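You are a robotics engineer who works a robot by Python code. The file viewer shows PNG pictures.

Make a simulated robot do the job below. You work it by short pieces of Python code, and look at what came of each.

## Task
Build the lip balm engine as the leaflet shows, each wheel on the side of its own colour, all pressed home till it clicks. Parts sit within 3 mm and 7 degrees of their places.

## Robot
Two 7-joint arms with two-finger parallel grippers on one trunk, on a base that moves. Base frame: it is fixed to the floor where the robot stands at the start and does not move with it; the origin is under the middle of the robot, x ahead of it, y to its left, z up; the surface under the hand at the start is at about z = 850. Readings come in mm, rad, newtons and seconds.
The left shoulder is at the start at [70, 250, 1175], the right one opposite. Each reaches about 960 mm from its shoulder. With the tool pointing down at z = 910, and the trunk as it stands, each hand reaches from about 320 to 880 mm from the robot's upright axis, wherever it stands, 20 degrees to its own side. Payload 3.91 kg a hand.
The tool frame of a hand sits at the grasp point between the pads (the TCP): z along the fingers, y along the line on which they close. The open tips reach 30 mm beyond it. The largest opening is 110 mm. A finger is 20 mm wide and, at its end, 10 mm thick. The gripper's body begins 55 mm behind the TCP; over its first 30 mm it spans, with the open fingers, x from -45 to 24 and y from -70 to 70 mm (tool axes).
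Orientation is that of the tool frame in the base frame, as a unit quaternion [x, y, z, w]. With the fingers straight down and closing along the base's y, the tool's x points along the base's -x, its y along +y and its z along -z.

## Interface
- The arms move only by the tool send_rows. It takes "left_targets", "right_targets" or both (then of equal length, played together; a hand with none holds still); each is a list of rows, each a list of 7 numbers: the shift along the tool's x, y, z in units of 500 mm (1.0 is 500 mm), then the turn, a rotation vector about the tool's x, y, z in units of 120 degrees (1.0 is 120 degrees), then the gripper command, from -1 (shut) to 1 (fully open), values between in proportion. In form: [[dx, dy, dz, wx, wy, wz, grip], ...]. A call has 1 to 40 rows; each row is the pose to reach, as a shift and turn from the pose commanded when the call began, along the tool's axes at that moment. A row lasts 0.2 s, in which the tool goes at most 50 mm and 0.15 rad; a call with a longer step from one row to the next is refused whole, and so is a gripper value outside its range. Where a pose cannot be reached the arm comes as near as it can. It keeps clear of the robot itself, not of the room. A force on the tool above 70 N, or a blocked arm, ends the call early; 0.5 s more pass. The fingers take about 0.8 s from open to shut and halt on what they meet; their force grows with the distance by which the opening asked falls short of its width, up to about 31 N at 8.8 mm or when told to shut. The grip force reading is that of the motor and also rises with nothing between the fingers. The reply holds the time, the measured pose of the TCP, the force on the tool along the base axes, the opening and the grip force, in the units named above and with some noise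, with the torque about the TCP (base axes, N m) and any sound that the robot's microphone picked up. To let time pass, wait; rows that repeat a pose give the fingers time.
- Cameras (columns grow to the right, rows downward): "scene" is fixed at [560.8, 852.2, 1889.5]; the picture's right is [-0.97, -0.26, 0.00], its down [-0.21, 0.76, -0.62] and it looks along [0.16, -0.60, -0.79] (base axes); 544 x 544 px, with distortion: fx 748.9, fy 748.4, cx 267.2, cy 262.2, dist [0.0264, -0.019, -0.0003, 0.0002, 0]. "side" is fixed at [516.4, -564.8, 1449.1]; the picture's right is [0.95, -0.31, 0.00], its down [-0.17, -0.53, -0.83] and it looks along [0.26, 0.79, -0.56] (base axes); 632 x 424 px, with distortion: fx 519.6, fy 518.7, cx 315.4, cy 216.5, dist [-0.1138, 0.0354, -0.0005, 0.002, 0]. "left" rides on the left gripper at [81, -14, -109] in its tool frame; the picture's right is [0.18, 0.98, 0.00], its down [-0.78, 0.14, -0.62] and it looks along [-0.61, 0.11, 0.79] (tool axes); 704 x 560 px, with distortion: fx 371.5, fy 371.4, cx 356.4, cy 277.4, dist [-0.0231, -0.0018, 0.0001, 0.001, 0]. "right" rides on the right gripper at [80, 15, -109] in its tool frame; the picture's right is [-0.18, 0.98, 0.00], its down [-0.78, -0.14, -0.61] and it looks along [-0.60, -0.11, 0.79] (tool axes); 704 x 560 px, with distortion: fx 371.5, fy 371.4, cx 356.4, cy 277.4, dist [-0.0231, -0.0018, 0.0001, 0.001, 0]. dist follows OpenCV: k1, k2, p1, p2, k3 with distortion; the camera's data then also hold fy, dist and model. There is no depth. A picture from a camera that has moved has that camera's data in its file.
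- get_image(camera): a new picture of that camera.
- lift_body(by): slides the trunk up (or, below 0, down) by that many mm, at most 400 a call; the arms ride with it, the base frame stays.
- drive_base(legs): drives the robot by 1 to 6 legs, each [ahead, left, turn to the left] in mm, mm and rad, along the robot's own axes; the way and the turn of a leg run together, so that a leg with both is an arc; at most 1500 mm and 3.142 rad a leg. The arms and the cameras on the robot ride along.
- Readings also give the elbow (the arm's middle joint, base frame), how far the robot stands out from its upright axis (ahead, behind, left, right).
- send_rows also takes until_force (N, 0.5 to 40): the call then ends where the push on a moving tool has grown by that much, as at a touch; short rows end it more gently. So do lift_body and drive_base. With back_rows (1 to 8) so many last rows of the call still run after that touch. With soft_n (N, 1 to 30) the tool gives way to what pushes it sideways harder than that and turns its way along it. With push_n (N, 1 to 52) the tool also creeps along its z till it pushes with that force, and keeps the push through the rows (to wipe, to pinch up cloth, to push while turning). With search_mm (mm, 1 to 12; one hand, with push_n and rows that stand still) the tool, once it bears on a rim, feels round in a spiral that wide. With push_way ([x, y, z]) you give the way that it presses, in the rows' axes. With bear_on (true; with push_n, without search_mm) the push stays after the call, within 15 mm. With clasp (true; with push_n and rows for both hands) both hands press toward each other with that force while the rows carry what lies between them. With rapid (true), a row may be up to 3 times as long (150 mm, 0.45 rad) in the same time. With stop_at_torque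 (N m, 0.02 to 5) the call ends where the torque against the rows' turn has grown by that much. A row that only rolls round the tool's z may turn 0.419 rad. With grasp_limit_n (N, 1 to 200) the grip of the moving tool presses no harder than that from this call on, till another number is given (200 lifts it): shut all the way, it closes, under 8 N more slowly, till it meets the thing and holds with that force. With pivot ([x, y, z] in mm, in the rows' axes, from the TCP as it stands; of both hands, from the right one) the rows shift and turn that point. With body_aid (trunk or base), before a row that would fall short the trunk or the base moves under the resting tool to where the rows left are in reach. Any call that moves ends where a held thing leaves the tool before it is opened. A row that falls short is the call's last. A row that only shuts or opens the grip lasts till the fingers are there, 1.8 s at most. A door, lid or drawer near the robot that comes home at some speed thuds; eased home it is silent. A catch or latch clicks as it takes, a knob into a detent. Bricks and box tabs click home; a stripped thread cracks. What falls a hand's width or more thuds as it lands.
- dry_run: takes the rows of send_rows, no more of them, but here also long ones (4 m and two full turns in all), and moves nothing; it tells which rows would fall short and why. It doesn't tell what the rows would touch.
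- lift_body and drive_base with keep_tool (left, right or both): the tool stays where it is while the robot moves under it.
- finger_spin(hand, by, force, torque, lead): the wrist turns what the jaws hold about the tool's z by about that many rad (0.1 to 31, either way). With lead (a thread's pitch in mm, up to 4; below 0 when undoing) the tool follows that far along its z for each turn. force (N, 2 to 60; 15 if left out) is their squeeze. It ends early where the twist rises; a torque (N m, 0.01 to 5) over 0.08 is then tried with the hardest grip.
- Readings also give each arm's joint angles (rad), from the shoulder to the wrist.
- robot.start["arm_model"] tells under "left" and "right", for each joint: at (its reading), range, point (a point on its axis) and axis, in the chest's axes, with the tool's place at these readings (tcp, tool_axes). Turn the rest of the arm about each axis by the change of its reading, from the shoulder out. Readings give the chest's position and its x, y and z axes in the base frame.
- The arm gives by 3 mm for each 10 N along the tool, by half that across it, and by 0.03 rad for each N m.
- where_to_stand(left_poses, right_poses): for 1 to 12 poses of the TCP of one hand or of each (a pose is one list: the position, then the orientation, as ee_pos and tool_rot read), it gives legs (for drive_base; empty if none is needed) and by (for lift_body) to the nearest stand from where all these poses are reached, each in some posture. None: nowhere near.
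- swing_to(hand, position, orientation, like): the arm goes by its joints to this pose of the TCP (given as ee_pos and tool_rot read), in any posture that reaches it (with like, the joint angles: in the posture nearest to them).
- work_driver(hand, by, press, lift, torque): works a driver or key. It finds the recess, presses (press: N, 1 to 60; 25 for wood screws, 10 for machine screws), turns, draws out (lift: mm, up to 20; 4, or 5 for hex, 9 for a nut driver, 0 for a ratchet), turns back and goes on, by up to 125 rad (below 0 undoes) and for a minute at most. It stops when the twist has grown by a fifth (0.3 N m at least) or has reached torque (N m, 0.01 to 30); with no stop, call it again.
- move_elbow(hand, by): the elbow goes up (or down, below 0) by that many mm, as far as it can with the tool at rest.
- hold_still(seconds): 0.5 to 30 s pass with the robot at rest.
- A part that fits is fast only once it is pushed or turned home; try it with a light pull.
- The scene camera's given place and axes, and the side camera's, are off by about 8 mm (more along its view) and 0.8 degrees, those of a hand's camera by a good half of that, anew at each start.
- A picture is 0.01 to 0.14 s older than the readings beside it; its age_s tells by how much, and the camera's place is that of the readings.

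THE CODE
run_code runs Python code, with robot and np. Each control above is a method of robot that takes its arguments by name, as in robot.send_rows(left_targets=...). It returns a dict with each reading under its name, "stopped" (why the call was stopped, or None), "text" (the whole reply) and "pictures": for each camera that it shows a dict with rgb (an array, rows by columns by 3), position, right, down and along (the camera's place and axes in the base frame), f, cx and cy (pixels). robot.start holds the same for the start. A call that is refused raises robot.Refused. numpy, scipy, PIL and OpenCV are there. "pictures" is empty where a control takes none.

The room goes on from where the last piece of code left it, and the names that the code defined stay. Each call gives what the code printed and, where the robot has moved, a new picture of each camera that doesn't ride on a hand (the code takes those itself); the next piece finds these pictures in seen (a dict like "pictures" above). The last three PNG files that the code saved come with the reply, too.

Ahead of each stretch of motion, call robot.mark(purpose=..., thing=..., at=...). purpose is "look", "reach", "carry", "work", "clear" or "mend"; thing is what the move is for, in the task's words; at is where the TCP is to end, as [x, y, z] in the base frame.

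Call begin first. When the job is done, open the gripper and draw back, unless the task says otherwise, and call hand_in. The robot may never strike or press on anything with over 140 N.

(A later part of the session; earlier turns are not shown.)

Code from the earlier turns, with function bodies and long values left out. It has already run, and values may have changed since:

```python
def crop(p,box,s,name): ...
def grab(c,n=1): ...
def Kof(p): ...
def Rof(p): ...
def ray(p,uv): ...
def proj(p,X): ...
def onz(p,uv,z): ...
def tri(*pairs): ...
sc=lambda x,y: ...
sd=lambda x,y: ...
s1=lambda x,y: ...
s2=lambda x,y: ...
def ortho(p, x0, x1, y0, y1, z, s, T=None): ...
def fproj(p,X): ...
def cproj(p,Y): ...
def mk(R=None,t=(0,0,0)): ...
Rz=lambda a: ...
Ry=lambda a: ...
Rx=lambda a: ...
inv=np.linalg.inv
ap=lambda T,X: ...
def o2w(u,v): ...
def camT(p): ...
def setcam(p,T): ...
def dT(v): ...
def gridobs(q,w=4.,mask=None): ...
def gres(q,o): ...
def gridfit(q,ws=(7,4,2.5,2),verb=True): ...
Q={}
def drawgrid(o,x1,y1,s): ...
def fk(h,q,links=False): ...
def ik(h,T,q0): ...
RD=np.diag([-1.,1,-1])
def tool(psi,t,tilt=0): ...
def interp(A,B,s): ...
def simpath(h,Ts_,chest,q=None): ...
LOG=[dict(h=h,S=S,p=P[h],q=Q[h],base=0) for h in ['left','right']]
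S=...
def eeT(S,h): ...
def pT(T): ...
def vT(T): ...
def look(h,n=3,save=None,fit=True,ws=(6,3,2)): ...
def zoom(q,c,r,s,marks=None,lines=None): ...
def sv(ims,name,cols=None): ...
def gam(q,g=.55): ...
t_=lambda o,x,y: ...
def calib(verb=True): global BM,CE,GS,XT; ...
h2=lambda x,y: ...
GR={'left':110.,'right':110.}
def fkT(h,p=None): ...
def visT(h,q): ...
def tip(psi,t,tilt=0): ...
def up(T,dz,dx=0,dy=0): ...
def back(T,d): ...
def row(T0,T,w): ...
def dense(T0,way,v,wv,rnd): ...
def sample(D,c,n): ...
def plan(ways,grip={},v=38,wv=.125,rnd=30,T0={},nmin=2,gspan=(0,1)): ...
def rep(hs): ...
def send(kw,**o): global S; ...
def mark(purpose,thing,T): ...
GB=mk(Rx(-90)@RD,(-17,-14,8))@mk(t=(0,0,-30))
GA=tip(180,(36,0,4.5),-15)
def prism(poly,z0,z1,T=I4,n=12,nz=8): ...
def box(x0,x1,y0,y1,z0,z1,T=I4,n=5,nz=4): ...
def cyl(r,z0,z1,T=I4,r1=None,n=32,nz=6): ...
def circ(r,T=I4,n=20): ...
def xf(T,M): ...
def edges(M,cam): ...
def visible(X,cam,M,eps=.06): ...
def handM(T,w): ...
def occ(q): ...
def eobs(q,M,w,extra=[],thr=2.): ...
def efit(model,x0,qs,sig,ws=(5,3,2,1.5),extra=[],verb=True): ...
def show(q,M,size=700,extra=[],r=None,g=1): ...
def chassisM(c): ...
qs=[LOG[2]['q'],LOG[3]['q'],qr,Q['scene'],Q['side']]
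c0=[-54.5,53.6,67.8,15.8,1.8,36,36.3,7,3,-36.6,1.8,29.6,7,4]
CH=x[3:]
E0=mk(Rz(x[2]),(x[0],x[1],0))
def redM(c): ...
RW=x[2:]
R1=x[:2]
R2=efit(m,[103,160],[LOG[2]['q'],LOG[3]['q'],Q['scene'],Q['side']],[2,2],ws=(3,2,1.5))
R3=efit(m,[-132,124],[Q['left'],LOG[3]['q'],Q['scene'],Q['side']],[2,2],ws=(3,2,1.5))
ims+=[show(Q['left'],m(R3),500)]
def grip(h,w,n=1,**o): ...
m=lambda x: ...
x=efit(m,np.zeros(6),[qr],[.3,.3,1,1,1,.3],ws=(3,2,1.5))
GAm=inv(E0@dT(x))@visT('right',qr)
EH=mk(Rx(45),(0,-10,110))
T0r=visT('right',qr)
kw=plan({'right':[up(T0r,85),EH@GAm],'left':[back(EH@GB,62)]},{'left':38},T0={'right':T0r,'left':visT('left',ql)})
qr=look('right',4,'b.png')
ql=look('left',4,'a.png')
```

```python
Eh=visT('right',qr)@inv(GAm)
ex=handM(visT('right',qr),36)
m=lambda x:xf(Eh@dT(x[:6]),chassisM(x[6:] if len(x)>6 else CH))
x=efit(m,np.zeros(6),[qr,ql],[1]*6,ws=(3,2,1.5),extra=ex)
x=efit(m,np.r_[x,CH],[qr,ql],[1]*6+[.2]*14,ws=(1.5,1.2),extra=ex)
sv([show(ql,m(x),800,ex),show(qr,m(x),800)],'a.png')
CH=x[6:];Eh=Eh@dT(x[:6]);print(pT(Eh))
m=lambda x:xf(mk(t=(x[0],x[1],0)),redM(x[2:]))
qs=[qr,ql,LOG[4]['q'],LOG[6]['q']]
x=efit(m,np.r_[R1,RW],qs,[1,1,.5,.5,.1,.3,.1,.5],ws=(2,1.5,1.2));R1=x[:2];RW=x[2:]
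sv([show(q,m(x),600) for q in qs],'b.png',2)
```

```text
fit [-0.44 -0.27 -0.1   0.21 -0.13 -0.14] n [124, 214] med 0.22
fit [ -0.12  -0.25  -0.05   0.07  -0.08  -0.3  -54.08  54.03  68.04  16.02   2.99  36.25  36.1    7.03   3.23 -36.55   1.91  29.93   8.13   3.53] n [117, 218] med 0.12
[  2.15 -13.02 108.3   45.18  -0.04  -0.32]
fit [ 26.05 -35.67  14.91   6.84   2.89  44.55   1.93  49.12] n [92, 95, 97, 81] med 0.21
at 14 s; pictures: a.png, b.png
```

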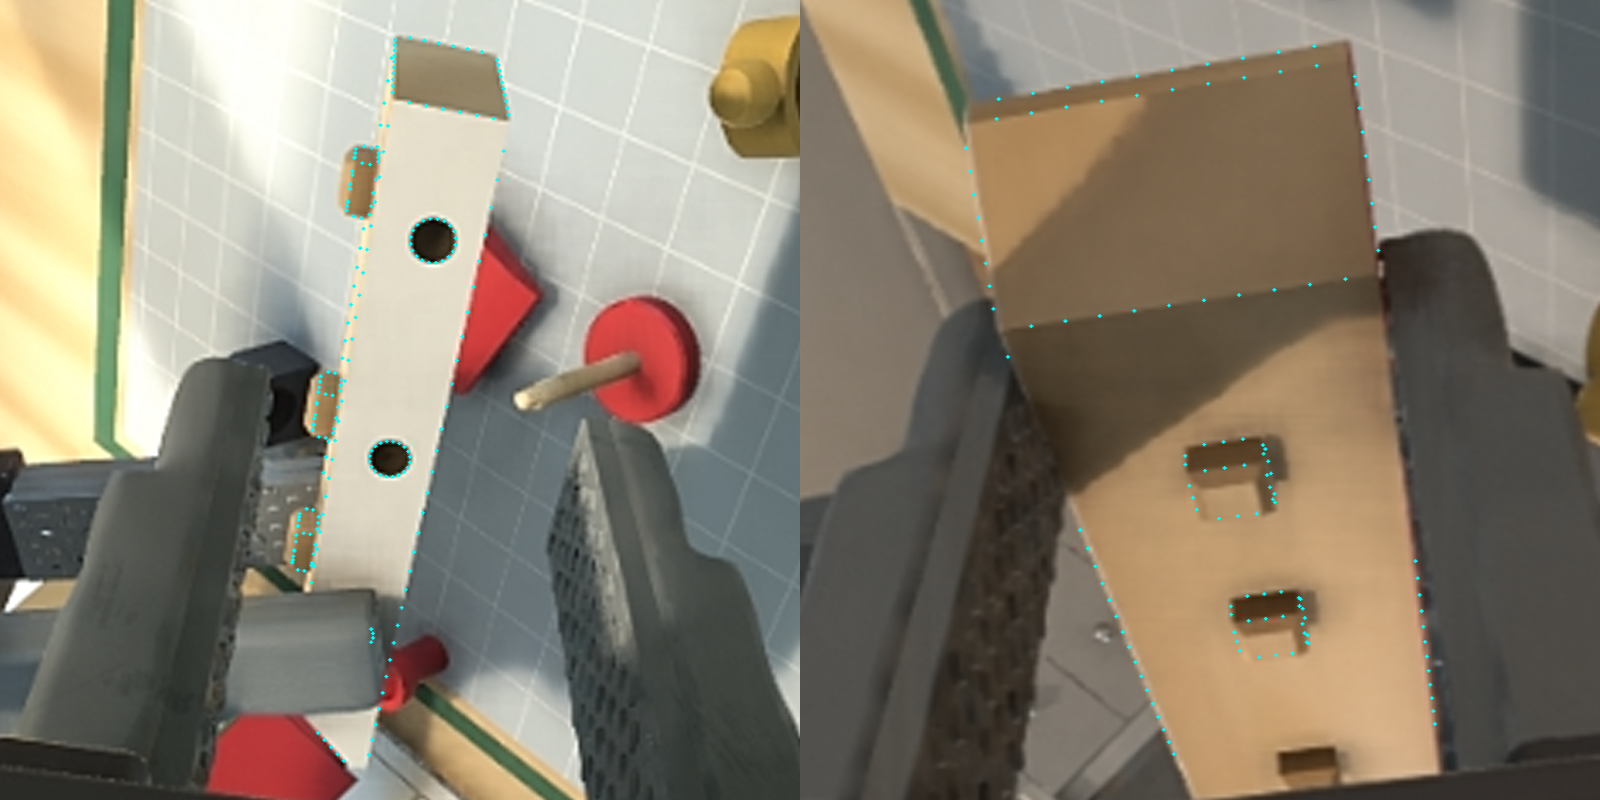

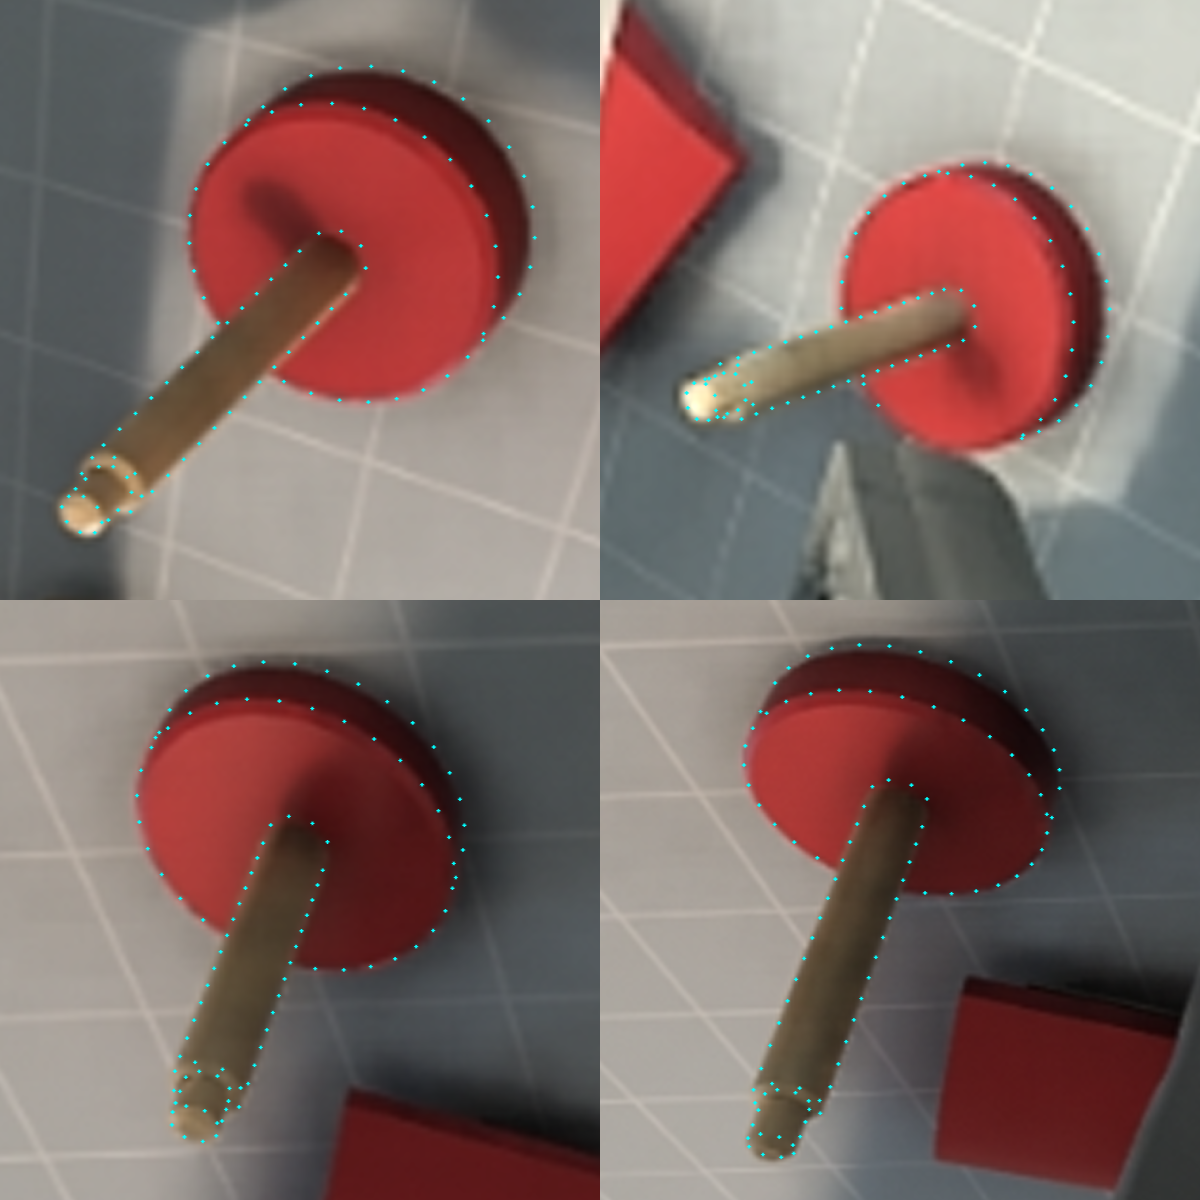

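```python
CH=np.array([-54,54,68,16,3,36.2,36,7,3.22,-36.5,2,30,8.1,3.6])
GB=mk(Rx(-90)@RD,(-15.3,-14,8))@mk(t=(0,0,-30))
mark('reach','chassis',Eh@GB)
send(plan({'left':[Eh@GB]},v=22,T0={'left':visT('left',ql)}))
ql=look('left',3,'a.png');print(pT(inv(Eh@GB)@visT('left',ql)))
```

```text
t 15.1 stopped: None left joints allow a turn about the tool's z of: [4.014, -1.92]
  left tip [-11.4  -31.32 104.06] F [-0.72  0.73 -0.2 ] M [-0.01  0.02  0.04] w 38.2 gf 0.1 q [ 1.17  0.56 -1.19  1.8   1.61 -1.08  1.09]
grid n 251 in 236 med 0.037 moved [-0.01 -0.02  0.02] [ 2.55 -0.01 -1.7 ]
left LOG 9 cam in ee [  79.74  -14.78 -108.9   -38.14    0.11   79.81]
[-0.36  0.21  0.59 -0.01 -0.07 -0.26]
at 15 s; pictures: scene, side, a.png
```

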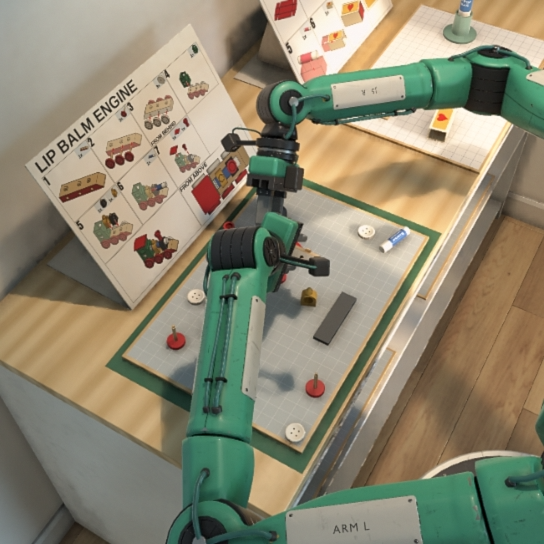

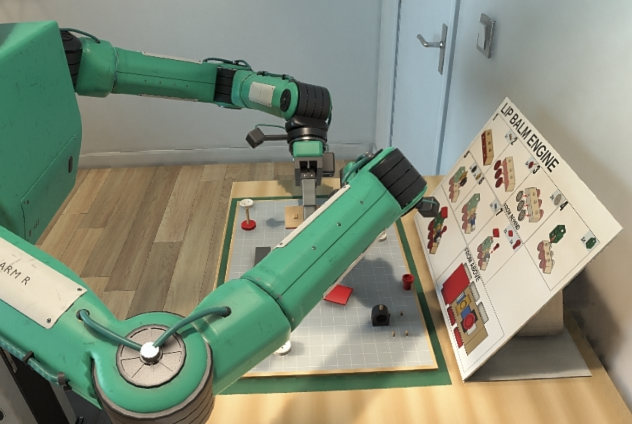

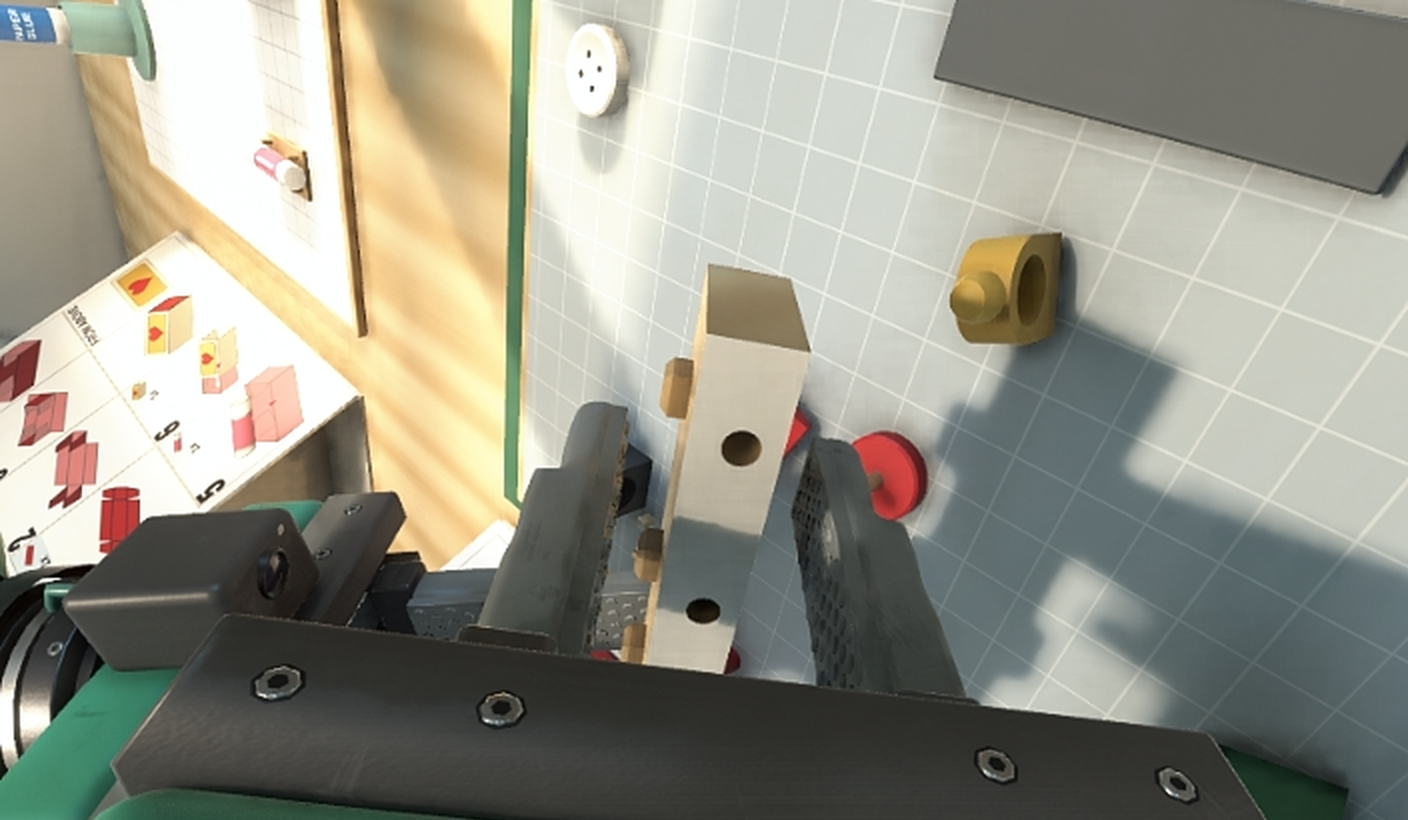

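```python
grip('left',0,2)
assert 13<S['left_width']<17.5
qr=look('right',3);ql=look('left',3)
ex=handM(visT('right',qr),36)+handM(visT('left',ql),16)
m=lambda x:xf(Eh@dT(x),chassisM(CH))
x=efit(m,np.zeros(6),[qr,ql],[1]*6,ws=(3,2,1.5,1.2),extra=ex);Eh=Eh@dT(x)
GBm=inv(Eh)@visT('left',ql);print('grasp',pT(inv(GB)@GBm))
T0r=visT('right',qr);RP=mk((EH@GA)[:3,:3],(70,-150,105))@mk(t=(0,0,-30))
mark('clear','chassis',RP)
grip('right',54)
send(plan({'right':[back(T0r,50),RP]},T0={'right':T0r}))
ql=look('left',3,'a.png');qr=look('right',3,'b.png')
Eh=visT('left',ql)@inv(GBm);ex=handM(visT('left',ql),16)
x=efit(m,np.zeros(6),[qr,ql],[1]*6,ws=(3,2,1.5,1.2),extra=ex)
sv([show(ql,m(x),800,ex),show(qr,m(x),800,ex)],'c.png')
Eh=Eh@dT(x);GBm2=inv(Eh)@visT('left',ql);print('grasp',pT(inv(GB)@GBm2))
```

```text
t 15.9 stopped: None left joints allow a turn about the tool's z of: [4.014, -1.92]
  left tip [-11.95 -30.86 104.82] F [ 0.76 -1.24  0.2 ] M [-0.01 -0.07 -0.05] w 15.4 gf 31.2 q [ 1.16  0.56 -1.19  1.81  1.6  -1.07  1.09]
grid n 215 in 211 med 0.041 moved [ 0.04  0.04 -0.07] [ 2.98  0.35 -2.38]
right LOG 10 cam in ee [  82.3    13.4  -107.3   -38.04    0.1   100.26]
grid n 243 in 236 med 0.038 moved [0.07 0.04 0.13] [ 2.1   0.02 -0.79]
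left LOG 11 cam in ee [  79.96  -14.46 -109.73  -38.06   -0.05   79.67]
fit [ 0.14 -0.07 -0.02 -0.51  0.14 -0.23] n [108, 118] med 0.16
grasp [-0.6  -0.29  0.7   0.25 -0.38  0.02]
t 16.7 stopped: None right joints allow a turn about the tool's z of: [2.967, -3.665]
  right tip [ 38.44 -13.16 112.44] F [-0.13  0.48  0.4 ] M [-0.02  0.    0.02] w 54.9 gf 0.1 q [ 1.29  0.53 -1.27  1.46 -1.12  1.29  0.71]
t 18.4 stopped: None right joints allow a turn about the tool's z of: [3.142, -3.491]
  right tip [  69.32 -146.36  108.28] F [ 0.24  0.27 -0.5 ] M [0.02 0.01 0.01] w 54.9 gf 0.0 q [ 1.27  0.68 -1.22  1.32 -1.04  1.48  0.48]
grid n 230 in 219 med 0.04 moved [ 0.01 -0.03  0.11] [ 1.92 -0.31 -1.55]
left LOG 12 cam in ee [  79.37  -14.42 -109.16  -38.07    0.06   79.55]
grid n 359 in 358 med 0.044 moved [-0.08  0.   -0.  ] [ 4.06 -0.64 -2.32]
right LOG 13 cam in ee [  80.35   12.29 -109.68  -37.92    0.06  100.08]
fit [-0.06  0.01  0.06 -0.04  0.12  0.02] n [162, 119] med 0.13
grasp [-0.65 -0.29  0.81  0.19 -0.32  0.03]
at 18 s; pictures: scene, side, a.png, b.png, c.png
```

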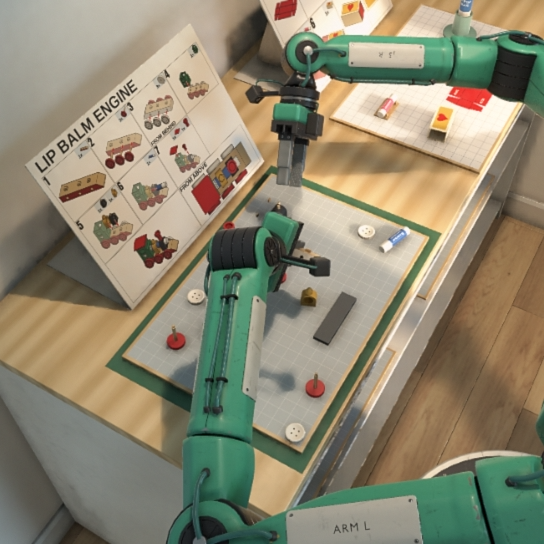

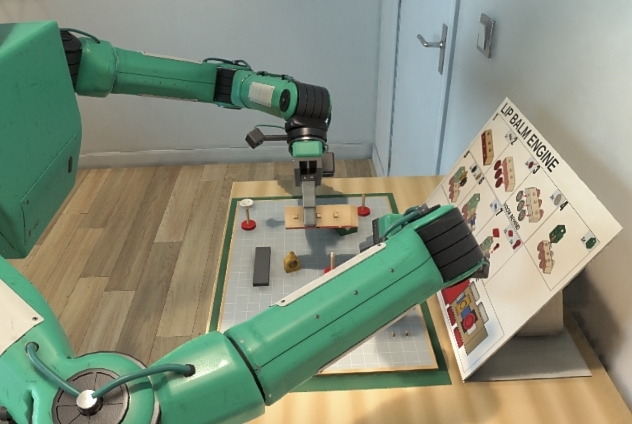

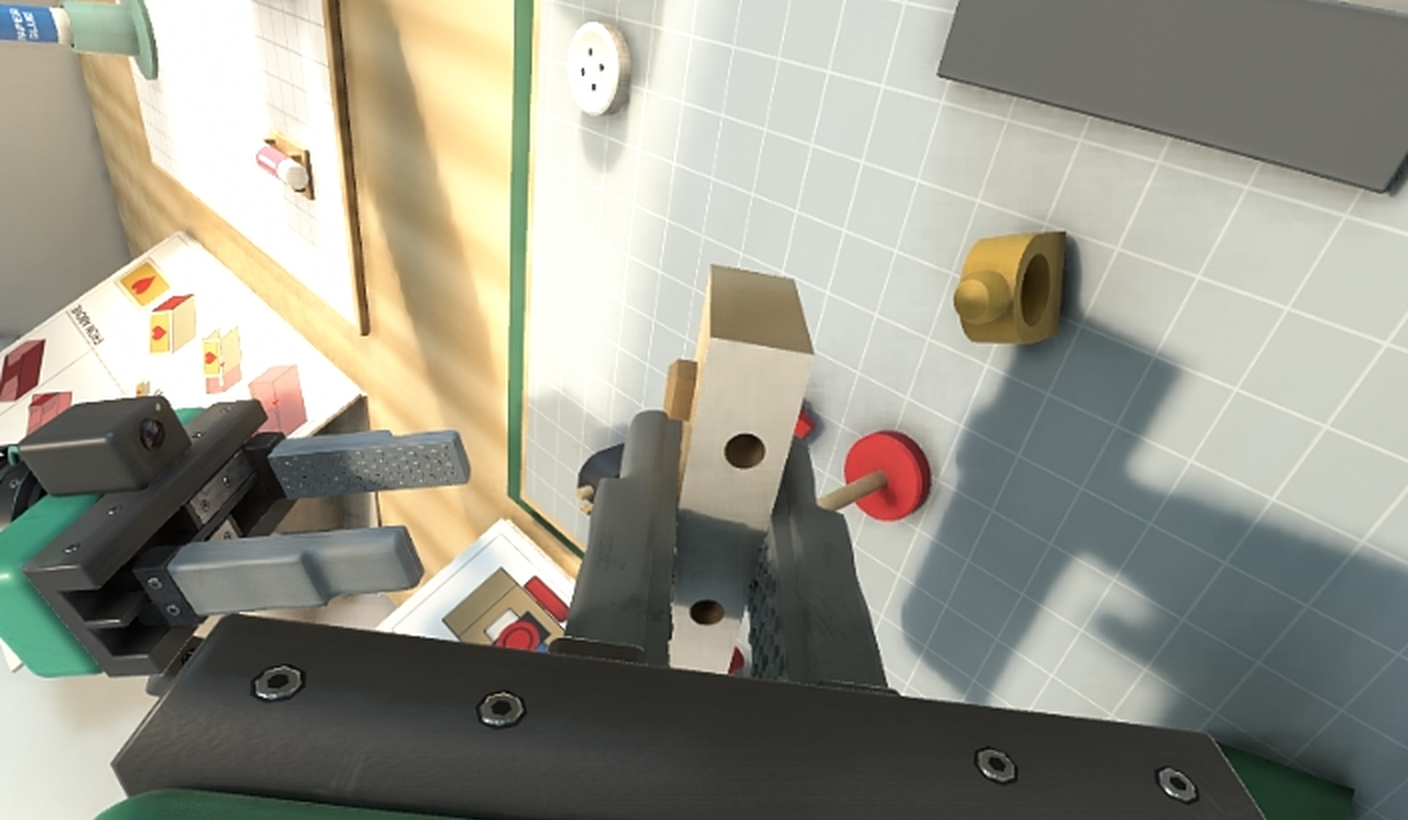

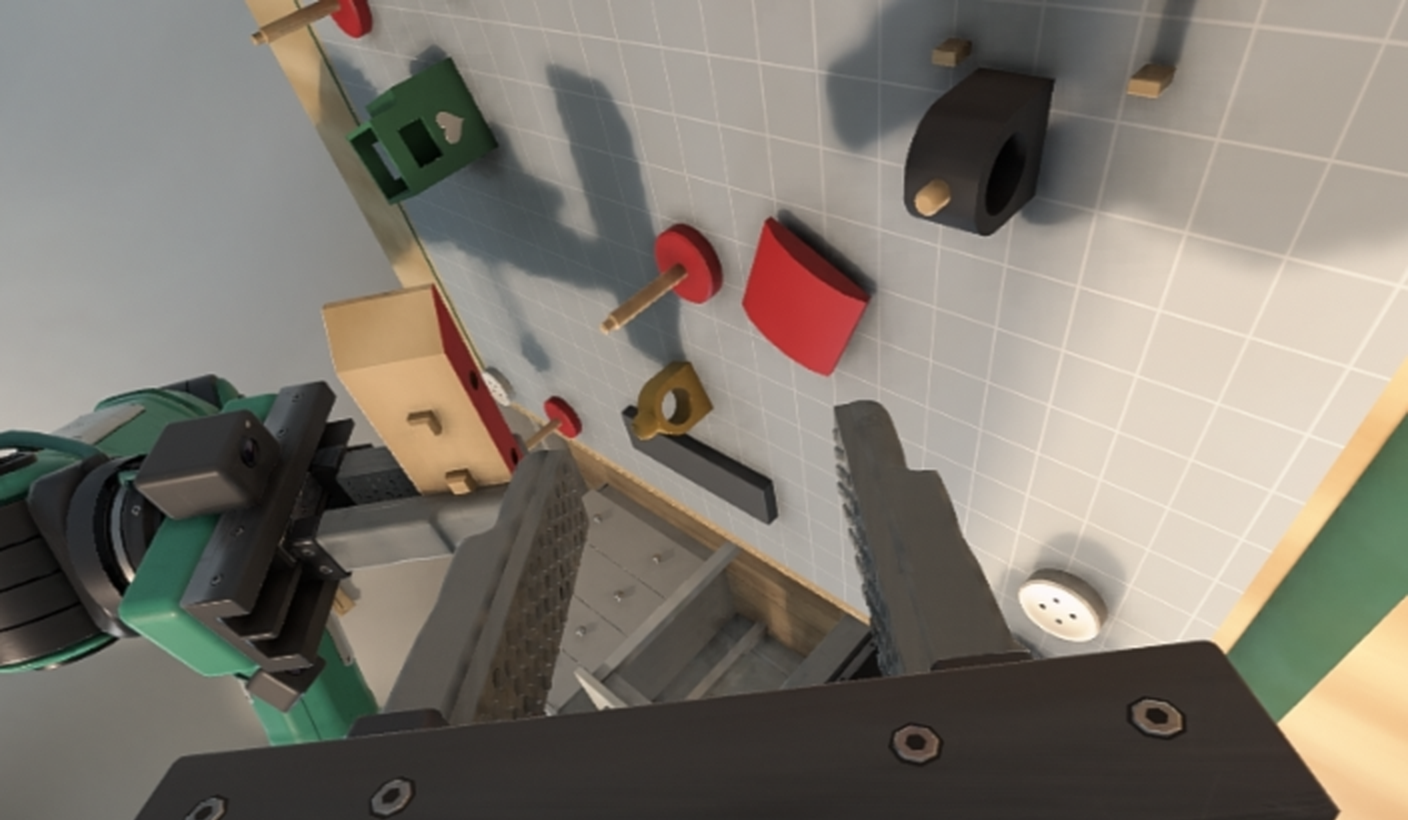

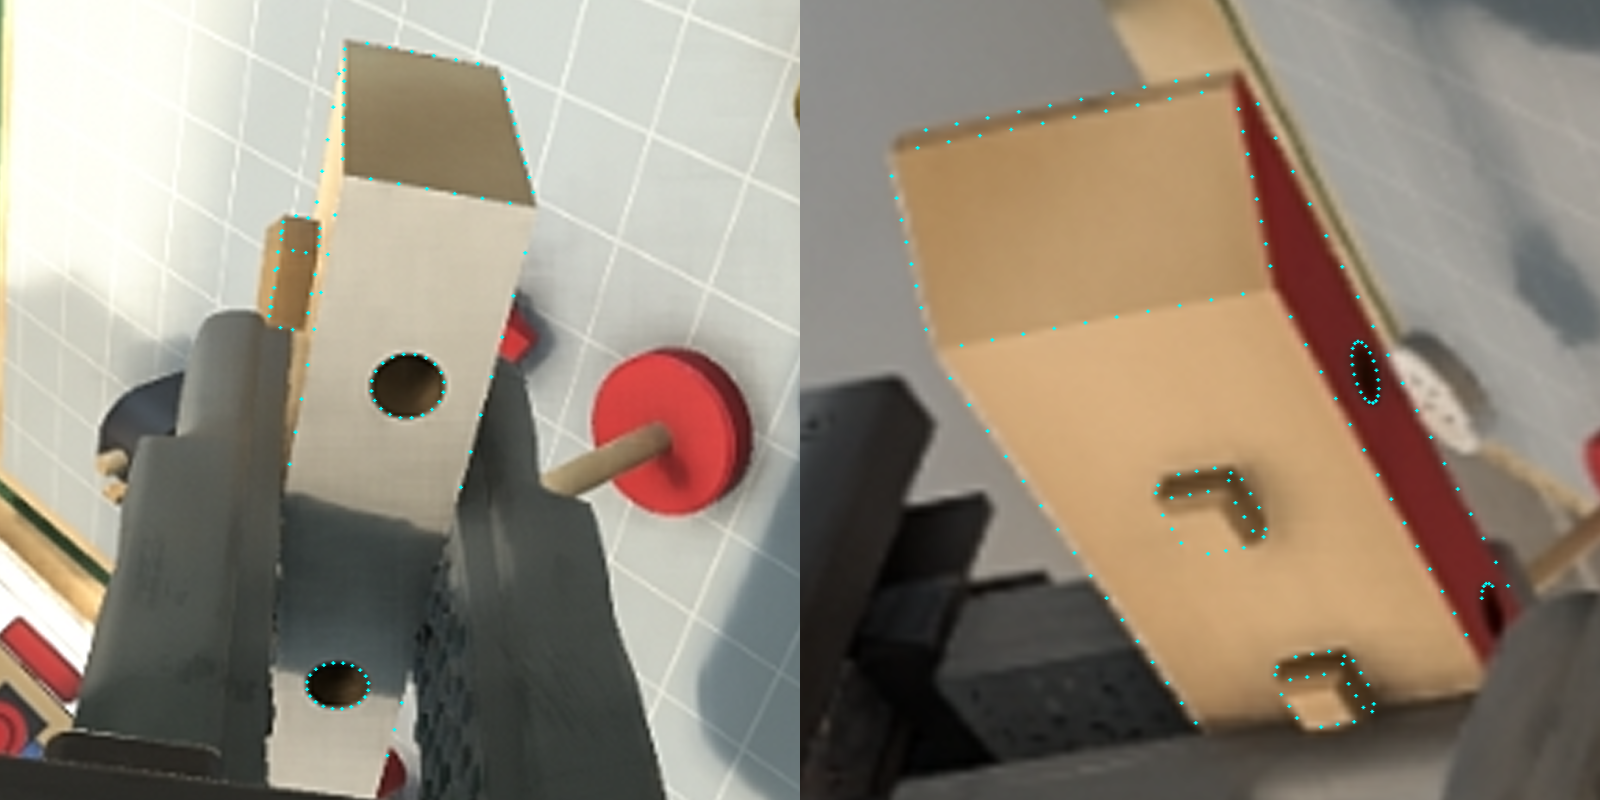

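```python
GBm=interp(GBm,GBm2,.5)
Lq=lambda i:LOG[i]['q']
def T2(*a): 
    X,e=tri(*[(Lq(i),h2(*u)) for i,u in a]);return X
print('roof',T2((4,(432,383)),(7,(1148,345)),(3,(894,421))),T2((4,(569,420)),(7,(1289,215)),(13,(768,219))),T2((7,(1288,456)),(13,(830,375)),(3,(820,405))),T2((13,(868,299)),(3,(796,466))))
print('yellow base',[onz(Lq(i),h2(*u),0).round(1) for i,u in [(12,(1063,232)),(8,(975,198)),(8,(974,279)),(4,(104,160)),(4,(157,211)),(7,(967,412)),(7,(985,471))]])
print('black base',[onz(Lq(i),h2(*u),0).round(1) for i,u in [(13,(980,68)),(13,(1054,78)),(4,(658,535)),(3,(731,528)),(3,(760,525))]],T2((13,(926,201)),(4,(695,623))))
print('cab base',[onz(Lq(i),h2(*u),0).round(1) for i,u in [(7,(716,114)),(13,(497,144)),(13,(452,57)),(8,(1091,599)),(8,(1199,627))]])
print('cab top',T2((7,(613,179)),(8,(1034,650)),(3,(1209,460))),T2((7,(557,194)),(8,(1157,690)),(3,(1288,431))),T2((7,(565,69)),(3,(1221,506))),T2((7,(509,97)),(3,(1290,479))))
sv([zoom(gam(Lq(7),.7),(305,55),60,6),zoom(gam(Lq(13),.7),(210,65),60,6),zoom(gam(Lq(13),.6),(400,148),60,6),zoom(gam(Lq(13),.5),(490,75),60,6)],'a.png',2)
```

```text
roof [ 21.34 -66.66   7.63] [ 57.89 -83.18   6.79] [   4.52 -104.82    8.43] [  40.49 -120.99    6.8 ]
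yellow base [array([-59.5, -14.4,   0. ]), array([-59.6, -14.2,   0. ]), array([-35.7,  -4.2,   0. ]), array([-36.1,  -5.5,   0. ]), array([-31. , -17.8,   0. ]), array([-31.1, -17.7,   0. ]), array([-54.1, -27.3,   0. ])]
black base [array([ 106.3, -147.2,    0. ]), array([ 106.5, -164.8,    0. ]), array([  80.8, -147.2,    0. ]), array([  80.8, -164.4,    0. ]), array([  81.6, -146.8,    0. ])] [  93.58 -155.74   34.14]
cab base [array([49.1, 80.9,  0. ]), array([49.7, 81.6,  0. ]), array([83.9, 91.3,  0. ]), array([49.2, 82. ,  0. ]), array([ 37.7, 114.3,   0. ])]
cab top [49.04 80.62 45.74] [ 37.53 114.57  46.05] [77.81 92.31 44.71] [ 66.68 123.87  45.61]
at 18 s; pictures: a.png
```

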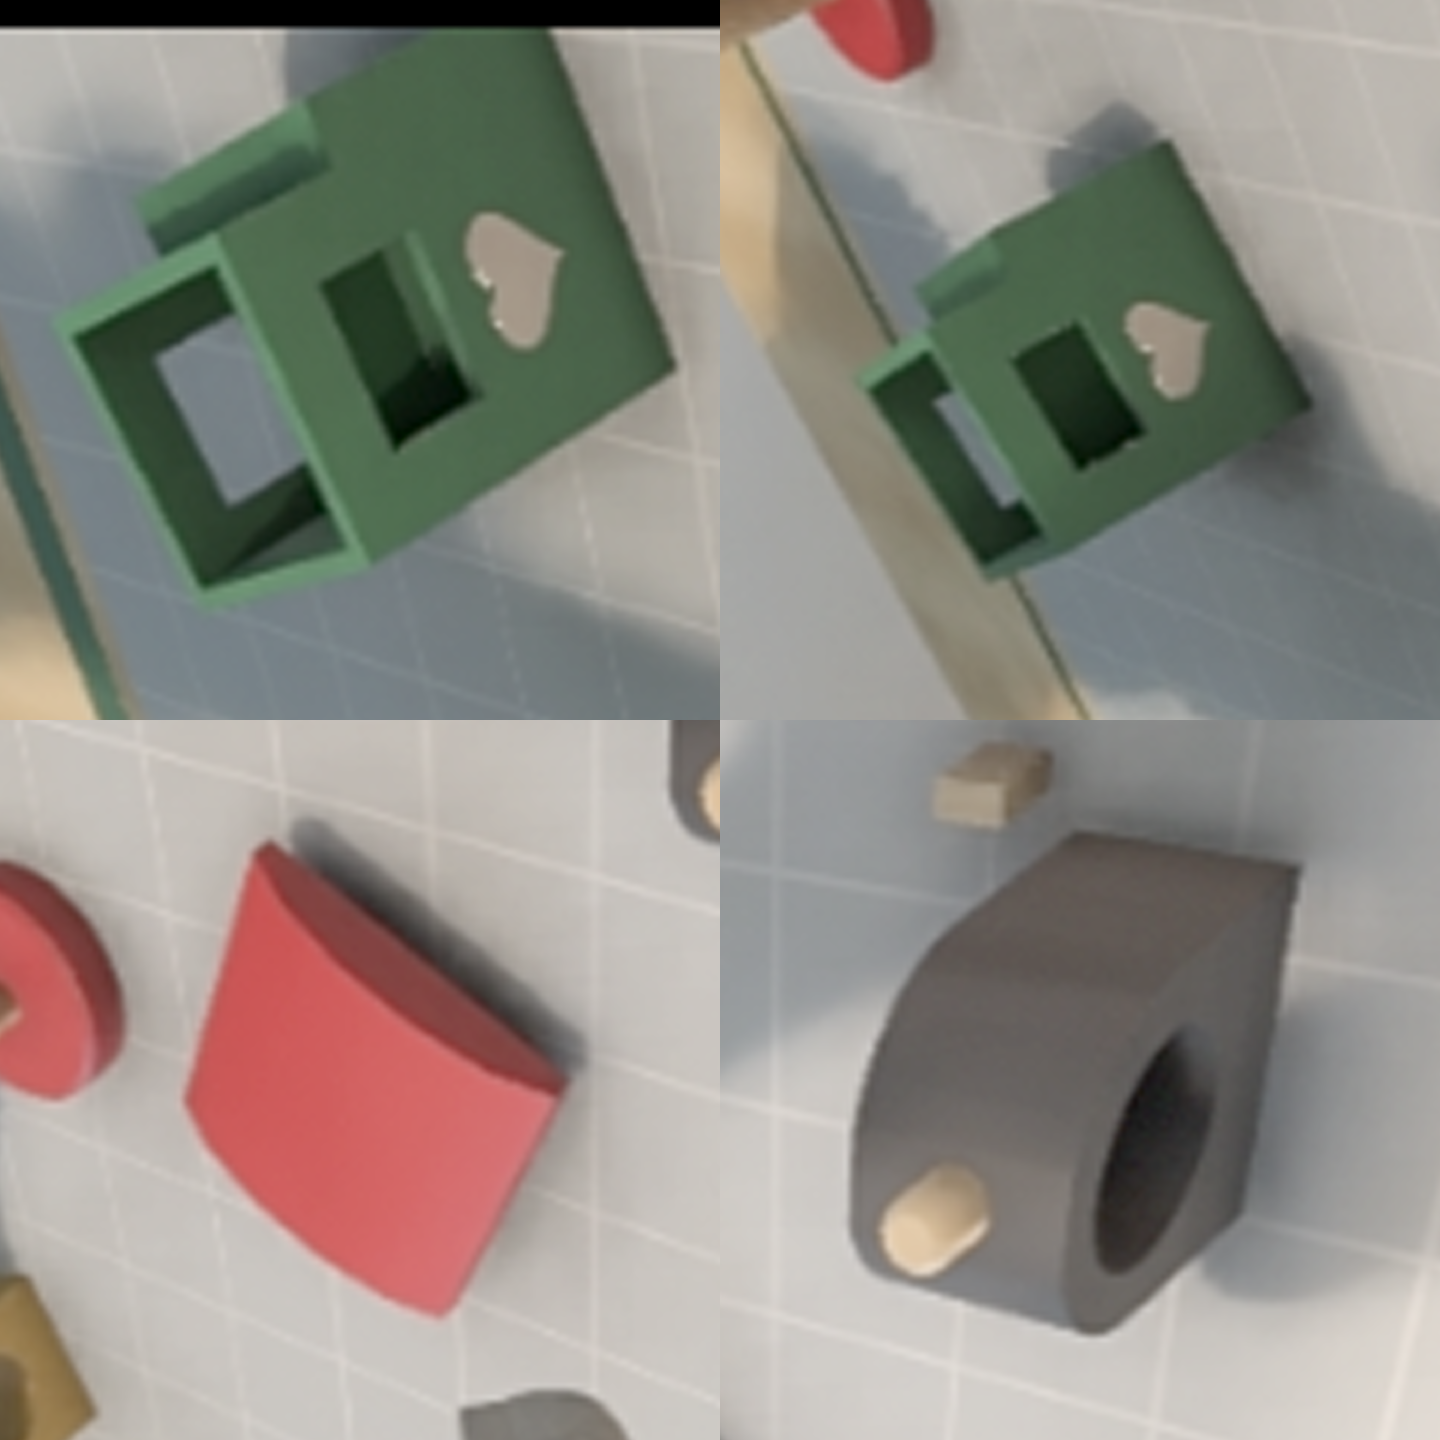

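```python
def LE(psi,xy,k,z): return mk(Rz(psi),(xy[0],xy[1],z))@mk(Rx(90))@mk(t=(-36*k,18,-7))
def holeinfo(E,k,xy):
    b=ap(E,[36*k,-18,7]);print('hole mouth - axle',b-[*xy,0],'lean deg',np.degrees(E[:2,1]),'yaw',np.degrees(np.arctan2(E[1,0],E[0,0])).round(2))
Tg=LE(8,R1,0,54)@GBm
mark('carry','chassis onto red wheel',LE(8,R1,0,7)@GBm)
send(plan({'left':[up(Tg,14),Tg]},T0={'left':visT('left',ql)},rnd=14,v=25))
ql=look('left',4,'a.png');qr=look('right',3,'b.png')
Eh=visT('left',ql)@inv(GBm);holeinfo(Eh,0,R1)
ex=handM(visT('left',ql),16);m=lambda x:xf(Eh@dT(x),chassisM(CH))
x=efit(m,np.zeros(6),[qr,ql],[1]*6,ws=(2,1.5,1.2),extra=ex);holeinfo(Eh@dT(x),0,R1)
```

```text
t 21.1 stopped: None left joints allow a turn about the tool's z of: [4.363, -1.571]
  left tip [ 12.96 -41.48  57.13] F [0.32 0.71 0.7 ] M [-0.01  0.01  0.01] w 15.4 gf 30.3 q [ 1.45  0.21 -1.51  1.51  1.44 -1.6   1.43]
grid n 305 in 293 med 0.033 moved [-0.06  0.01  0.09] [ 1.32 -0.65 -1.04]
left LOG 14 cam in ee [  80.24  -16.43 -108.7   -38.01   -0.03   79.84]
grid n 255 in 254 med 0.043 moved [-0.06  0.02  0.01] [ 4.28 -0.54 -2.33]
right LOG 15 cam in ee [  80.34   12.22 -109.6   -37.91    0.08  100.07]
hole mouth - axle [-0.32 -1.4  54.4 ] lean deg [ 0.03 -0.12] yaw 7.93
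fit [-0.04  0.04 -0.13  0.   -0.2  -0.03] n [213, 119] med 0.17
hole mouth - axle [-0.36 -1.38 54.2 ] lean deg [ 0.15 -0.06] yaw 7.97
at 21 s; pictures: scene, side, a.png, b.png
```

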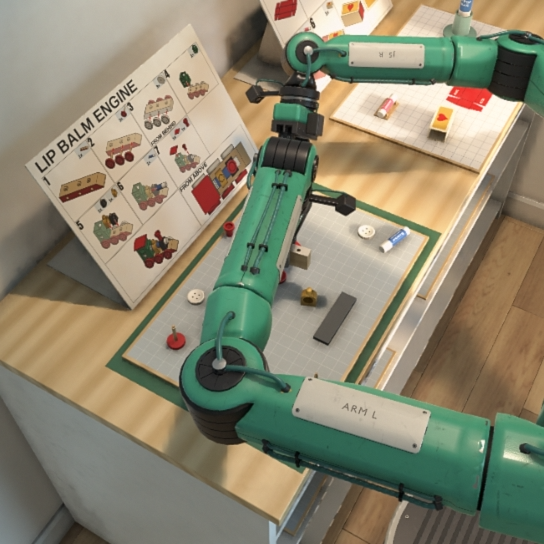

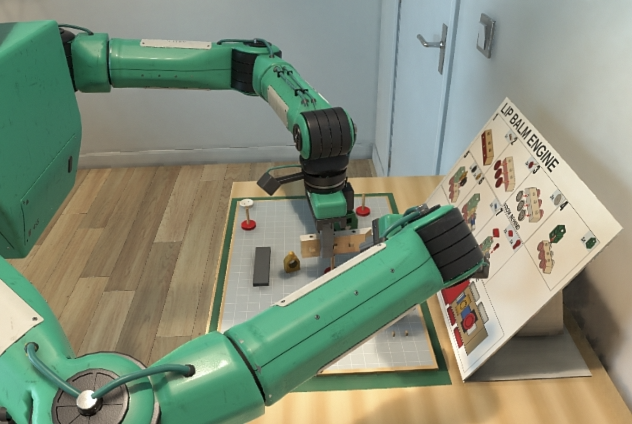

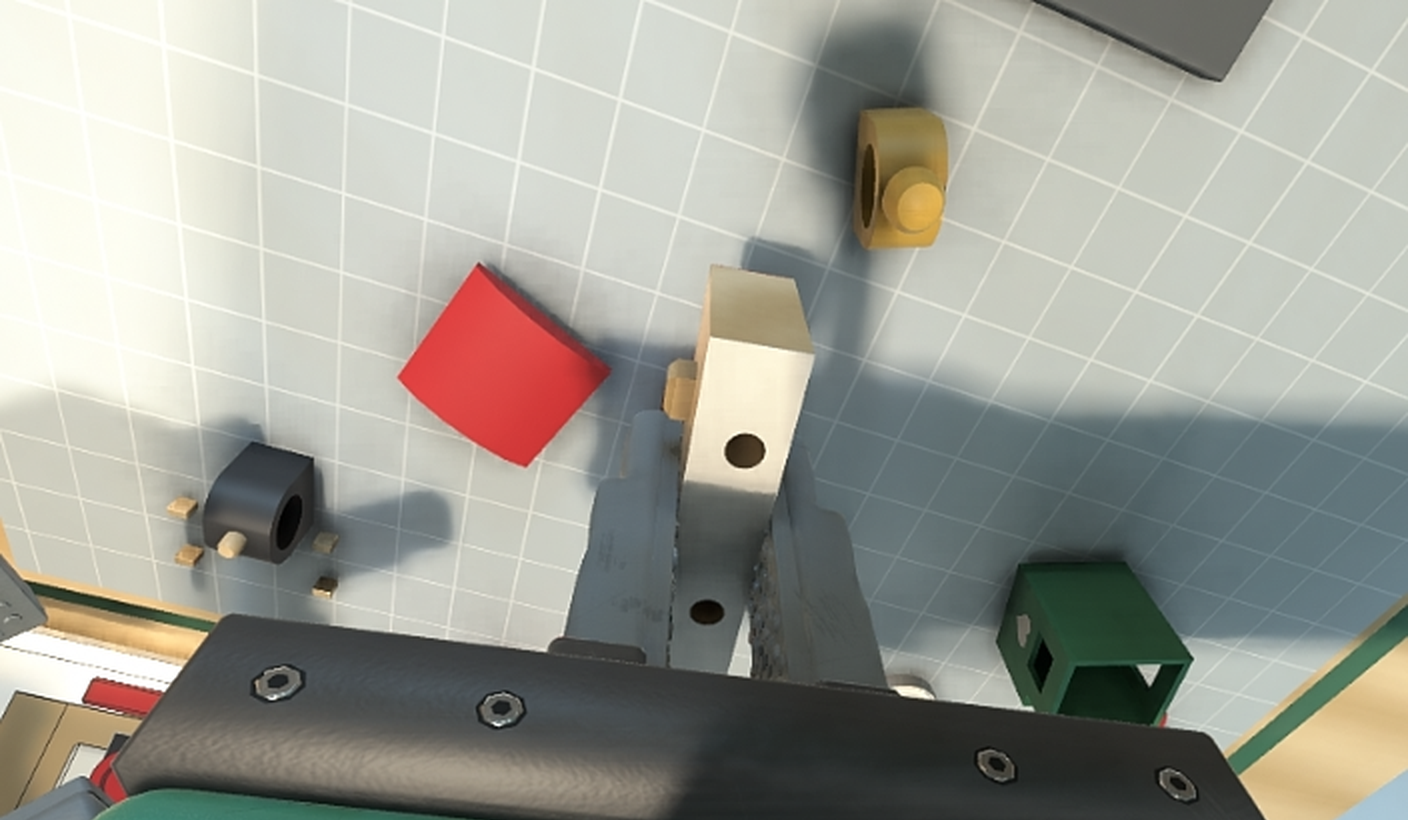

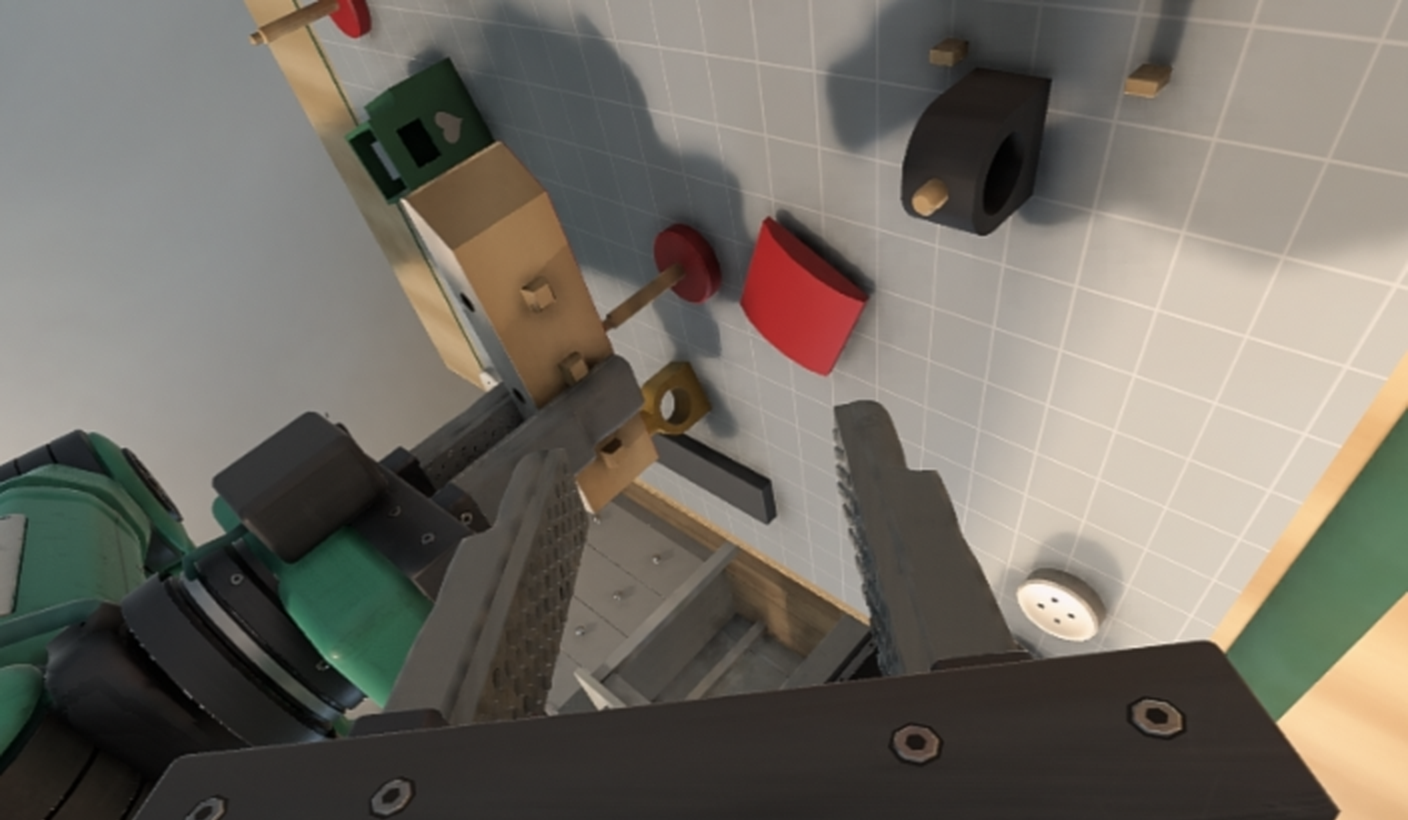

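```python
def line(h,T0,T1,n,w=None,pre=None):
    w=GR[h] if w is None else w;A=T0 if pre is None else pre
    return {h+'_targets':([] if pre is None else [row(T0,pre,w)])+[row(T0,interp(A,T1,(i+1)/n),w) for i in range(n)]}
send(line('left',visT('left',ql),LE(8,R1,0,51)@GBm,2))
ql=look('left',3);Eh=visT('left',ql)@inv(GBm);holeinfo(Eh,0,R1)
if np.linalg.norm(ap(Eh,[0,-18,7])[:2]-R1)<.7:
    mark('work','red wheel',LE(8,R1,0,7)@GBm)
    send(line('left',visT('left',ql),LE(8,R1,0,38)@GBm,5,pre=LE(8,R1,0,49.5)@GBm),until_force=3)
    ql=look('left',3);Eh=visT('left',ql)@inv(GBm);holeinfo(Eh,0,R1)
qr=look('right',3);sv(show(qr,xf(Eh,chassisM(CH))+xf(mk(t=(*R1,0)),redM(RW)),900,g=.7),'a.png')
```

```text
t 21.7 stopped: None left joints allow a turn about the tool's z of: [4.363, -1.571]
  left tip [ 13.55 -39.21  53.99] F [-0.02 -0.32 -0.8 ] M [-0.    0.05  0.02] w 15.4 gf 30.7 q [ 1.44  0.21 -1.51  1.5   1.44 -1.59  1.43]
grid n 296 in 291 med 0.031 moved [0.09 0.07 0.12] [ 0.48  0.35 -1.53]
left LOG 16 cam in ee [  81.34  -14.96 -108.11  -38.12   -0.11   79.84]
hole mouth - axle [ 0.59  0.26 52.03] lean deg [ 0.07 -0.1 ] yaw 7.93
t 23.2 stopped: None left joints allow a turn about the tool's z of: [4.363, -1.571]
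  left tip [ 11.61 -38.53  40.81] F [-1.03 -0.39  0.6 ] M [-0.03 -0.01  0.02] w 15.4 gf 30.7 q [ 1.42  0.21 -1.51  1.51  1.41 -1.57  1.43]
grid n 263 in 257 med 0.034 moved [-0.11 -0.04  0.05] [ 0.17 -0.19  0.36]
left LOG 17 cam in ee [  82.25  -15.63 -109.79  -37.8    -0.     79.71]
hole mouth - axle [ 0.02  0.69 37.34] lean deg [-0.13  0.25] yaw 7.93
grid n 266 in 265 med 0.048 moved [-0.06  0.01  0.02] [ 4.28 -0.59 -2.23]
right LOG 18 cam in ee [  80.35   12.29 -109.68  -37.91    0.09  100.07]
at 23 s; pictures: scene, side, a.png
```

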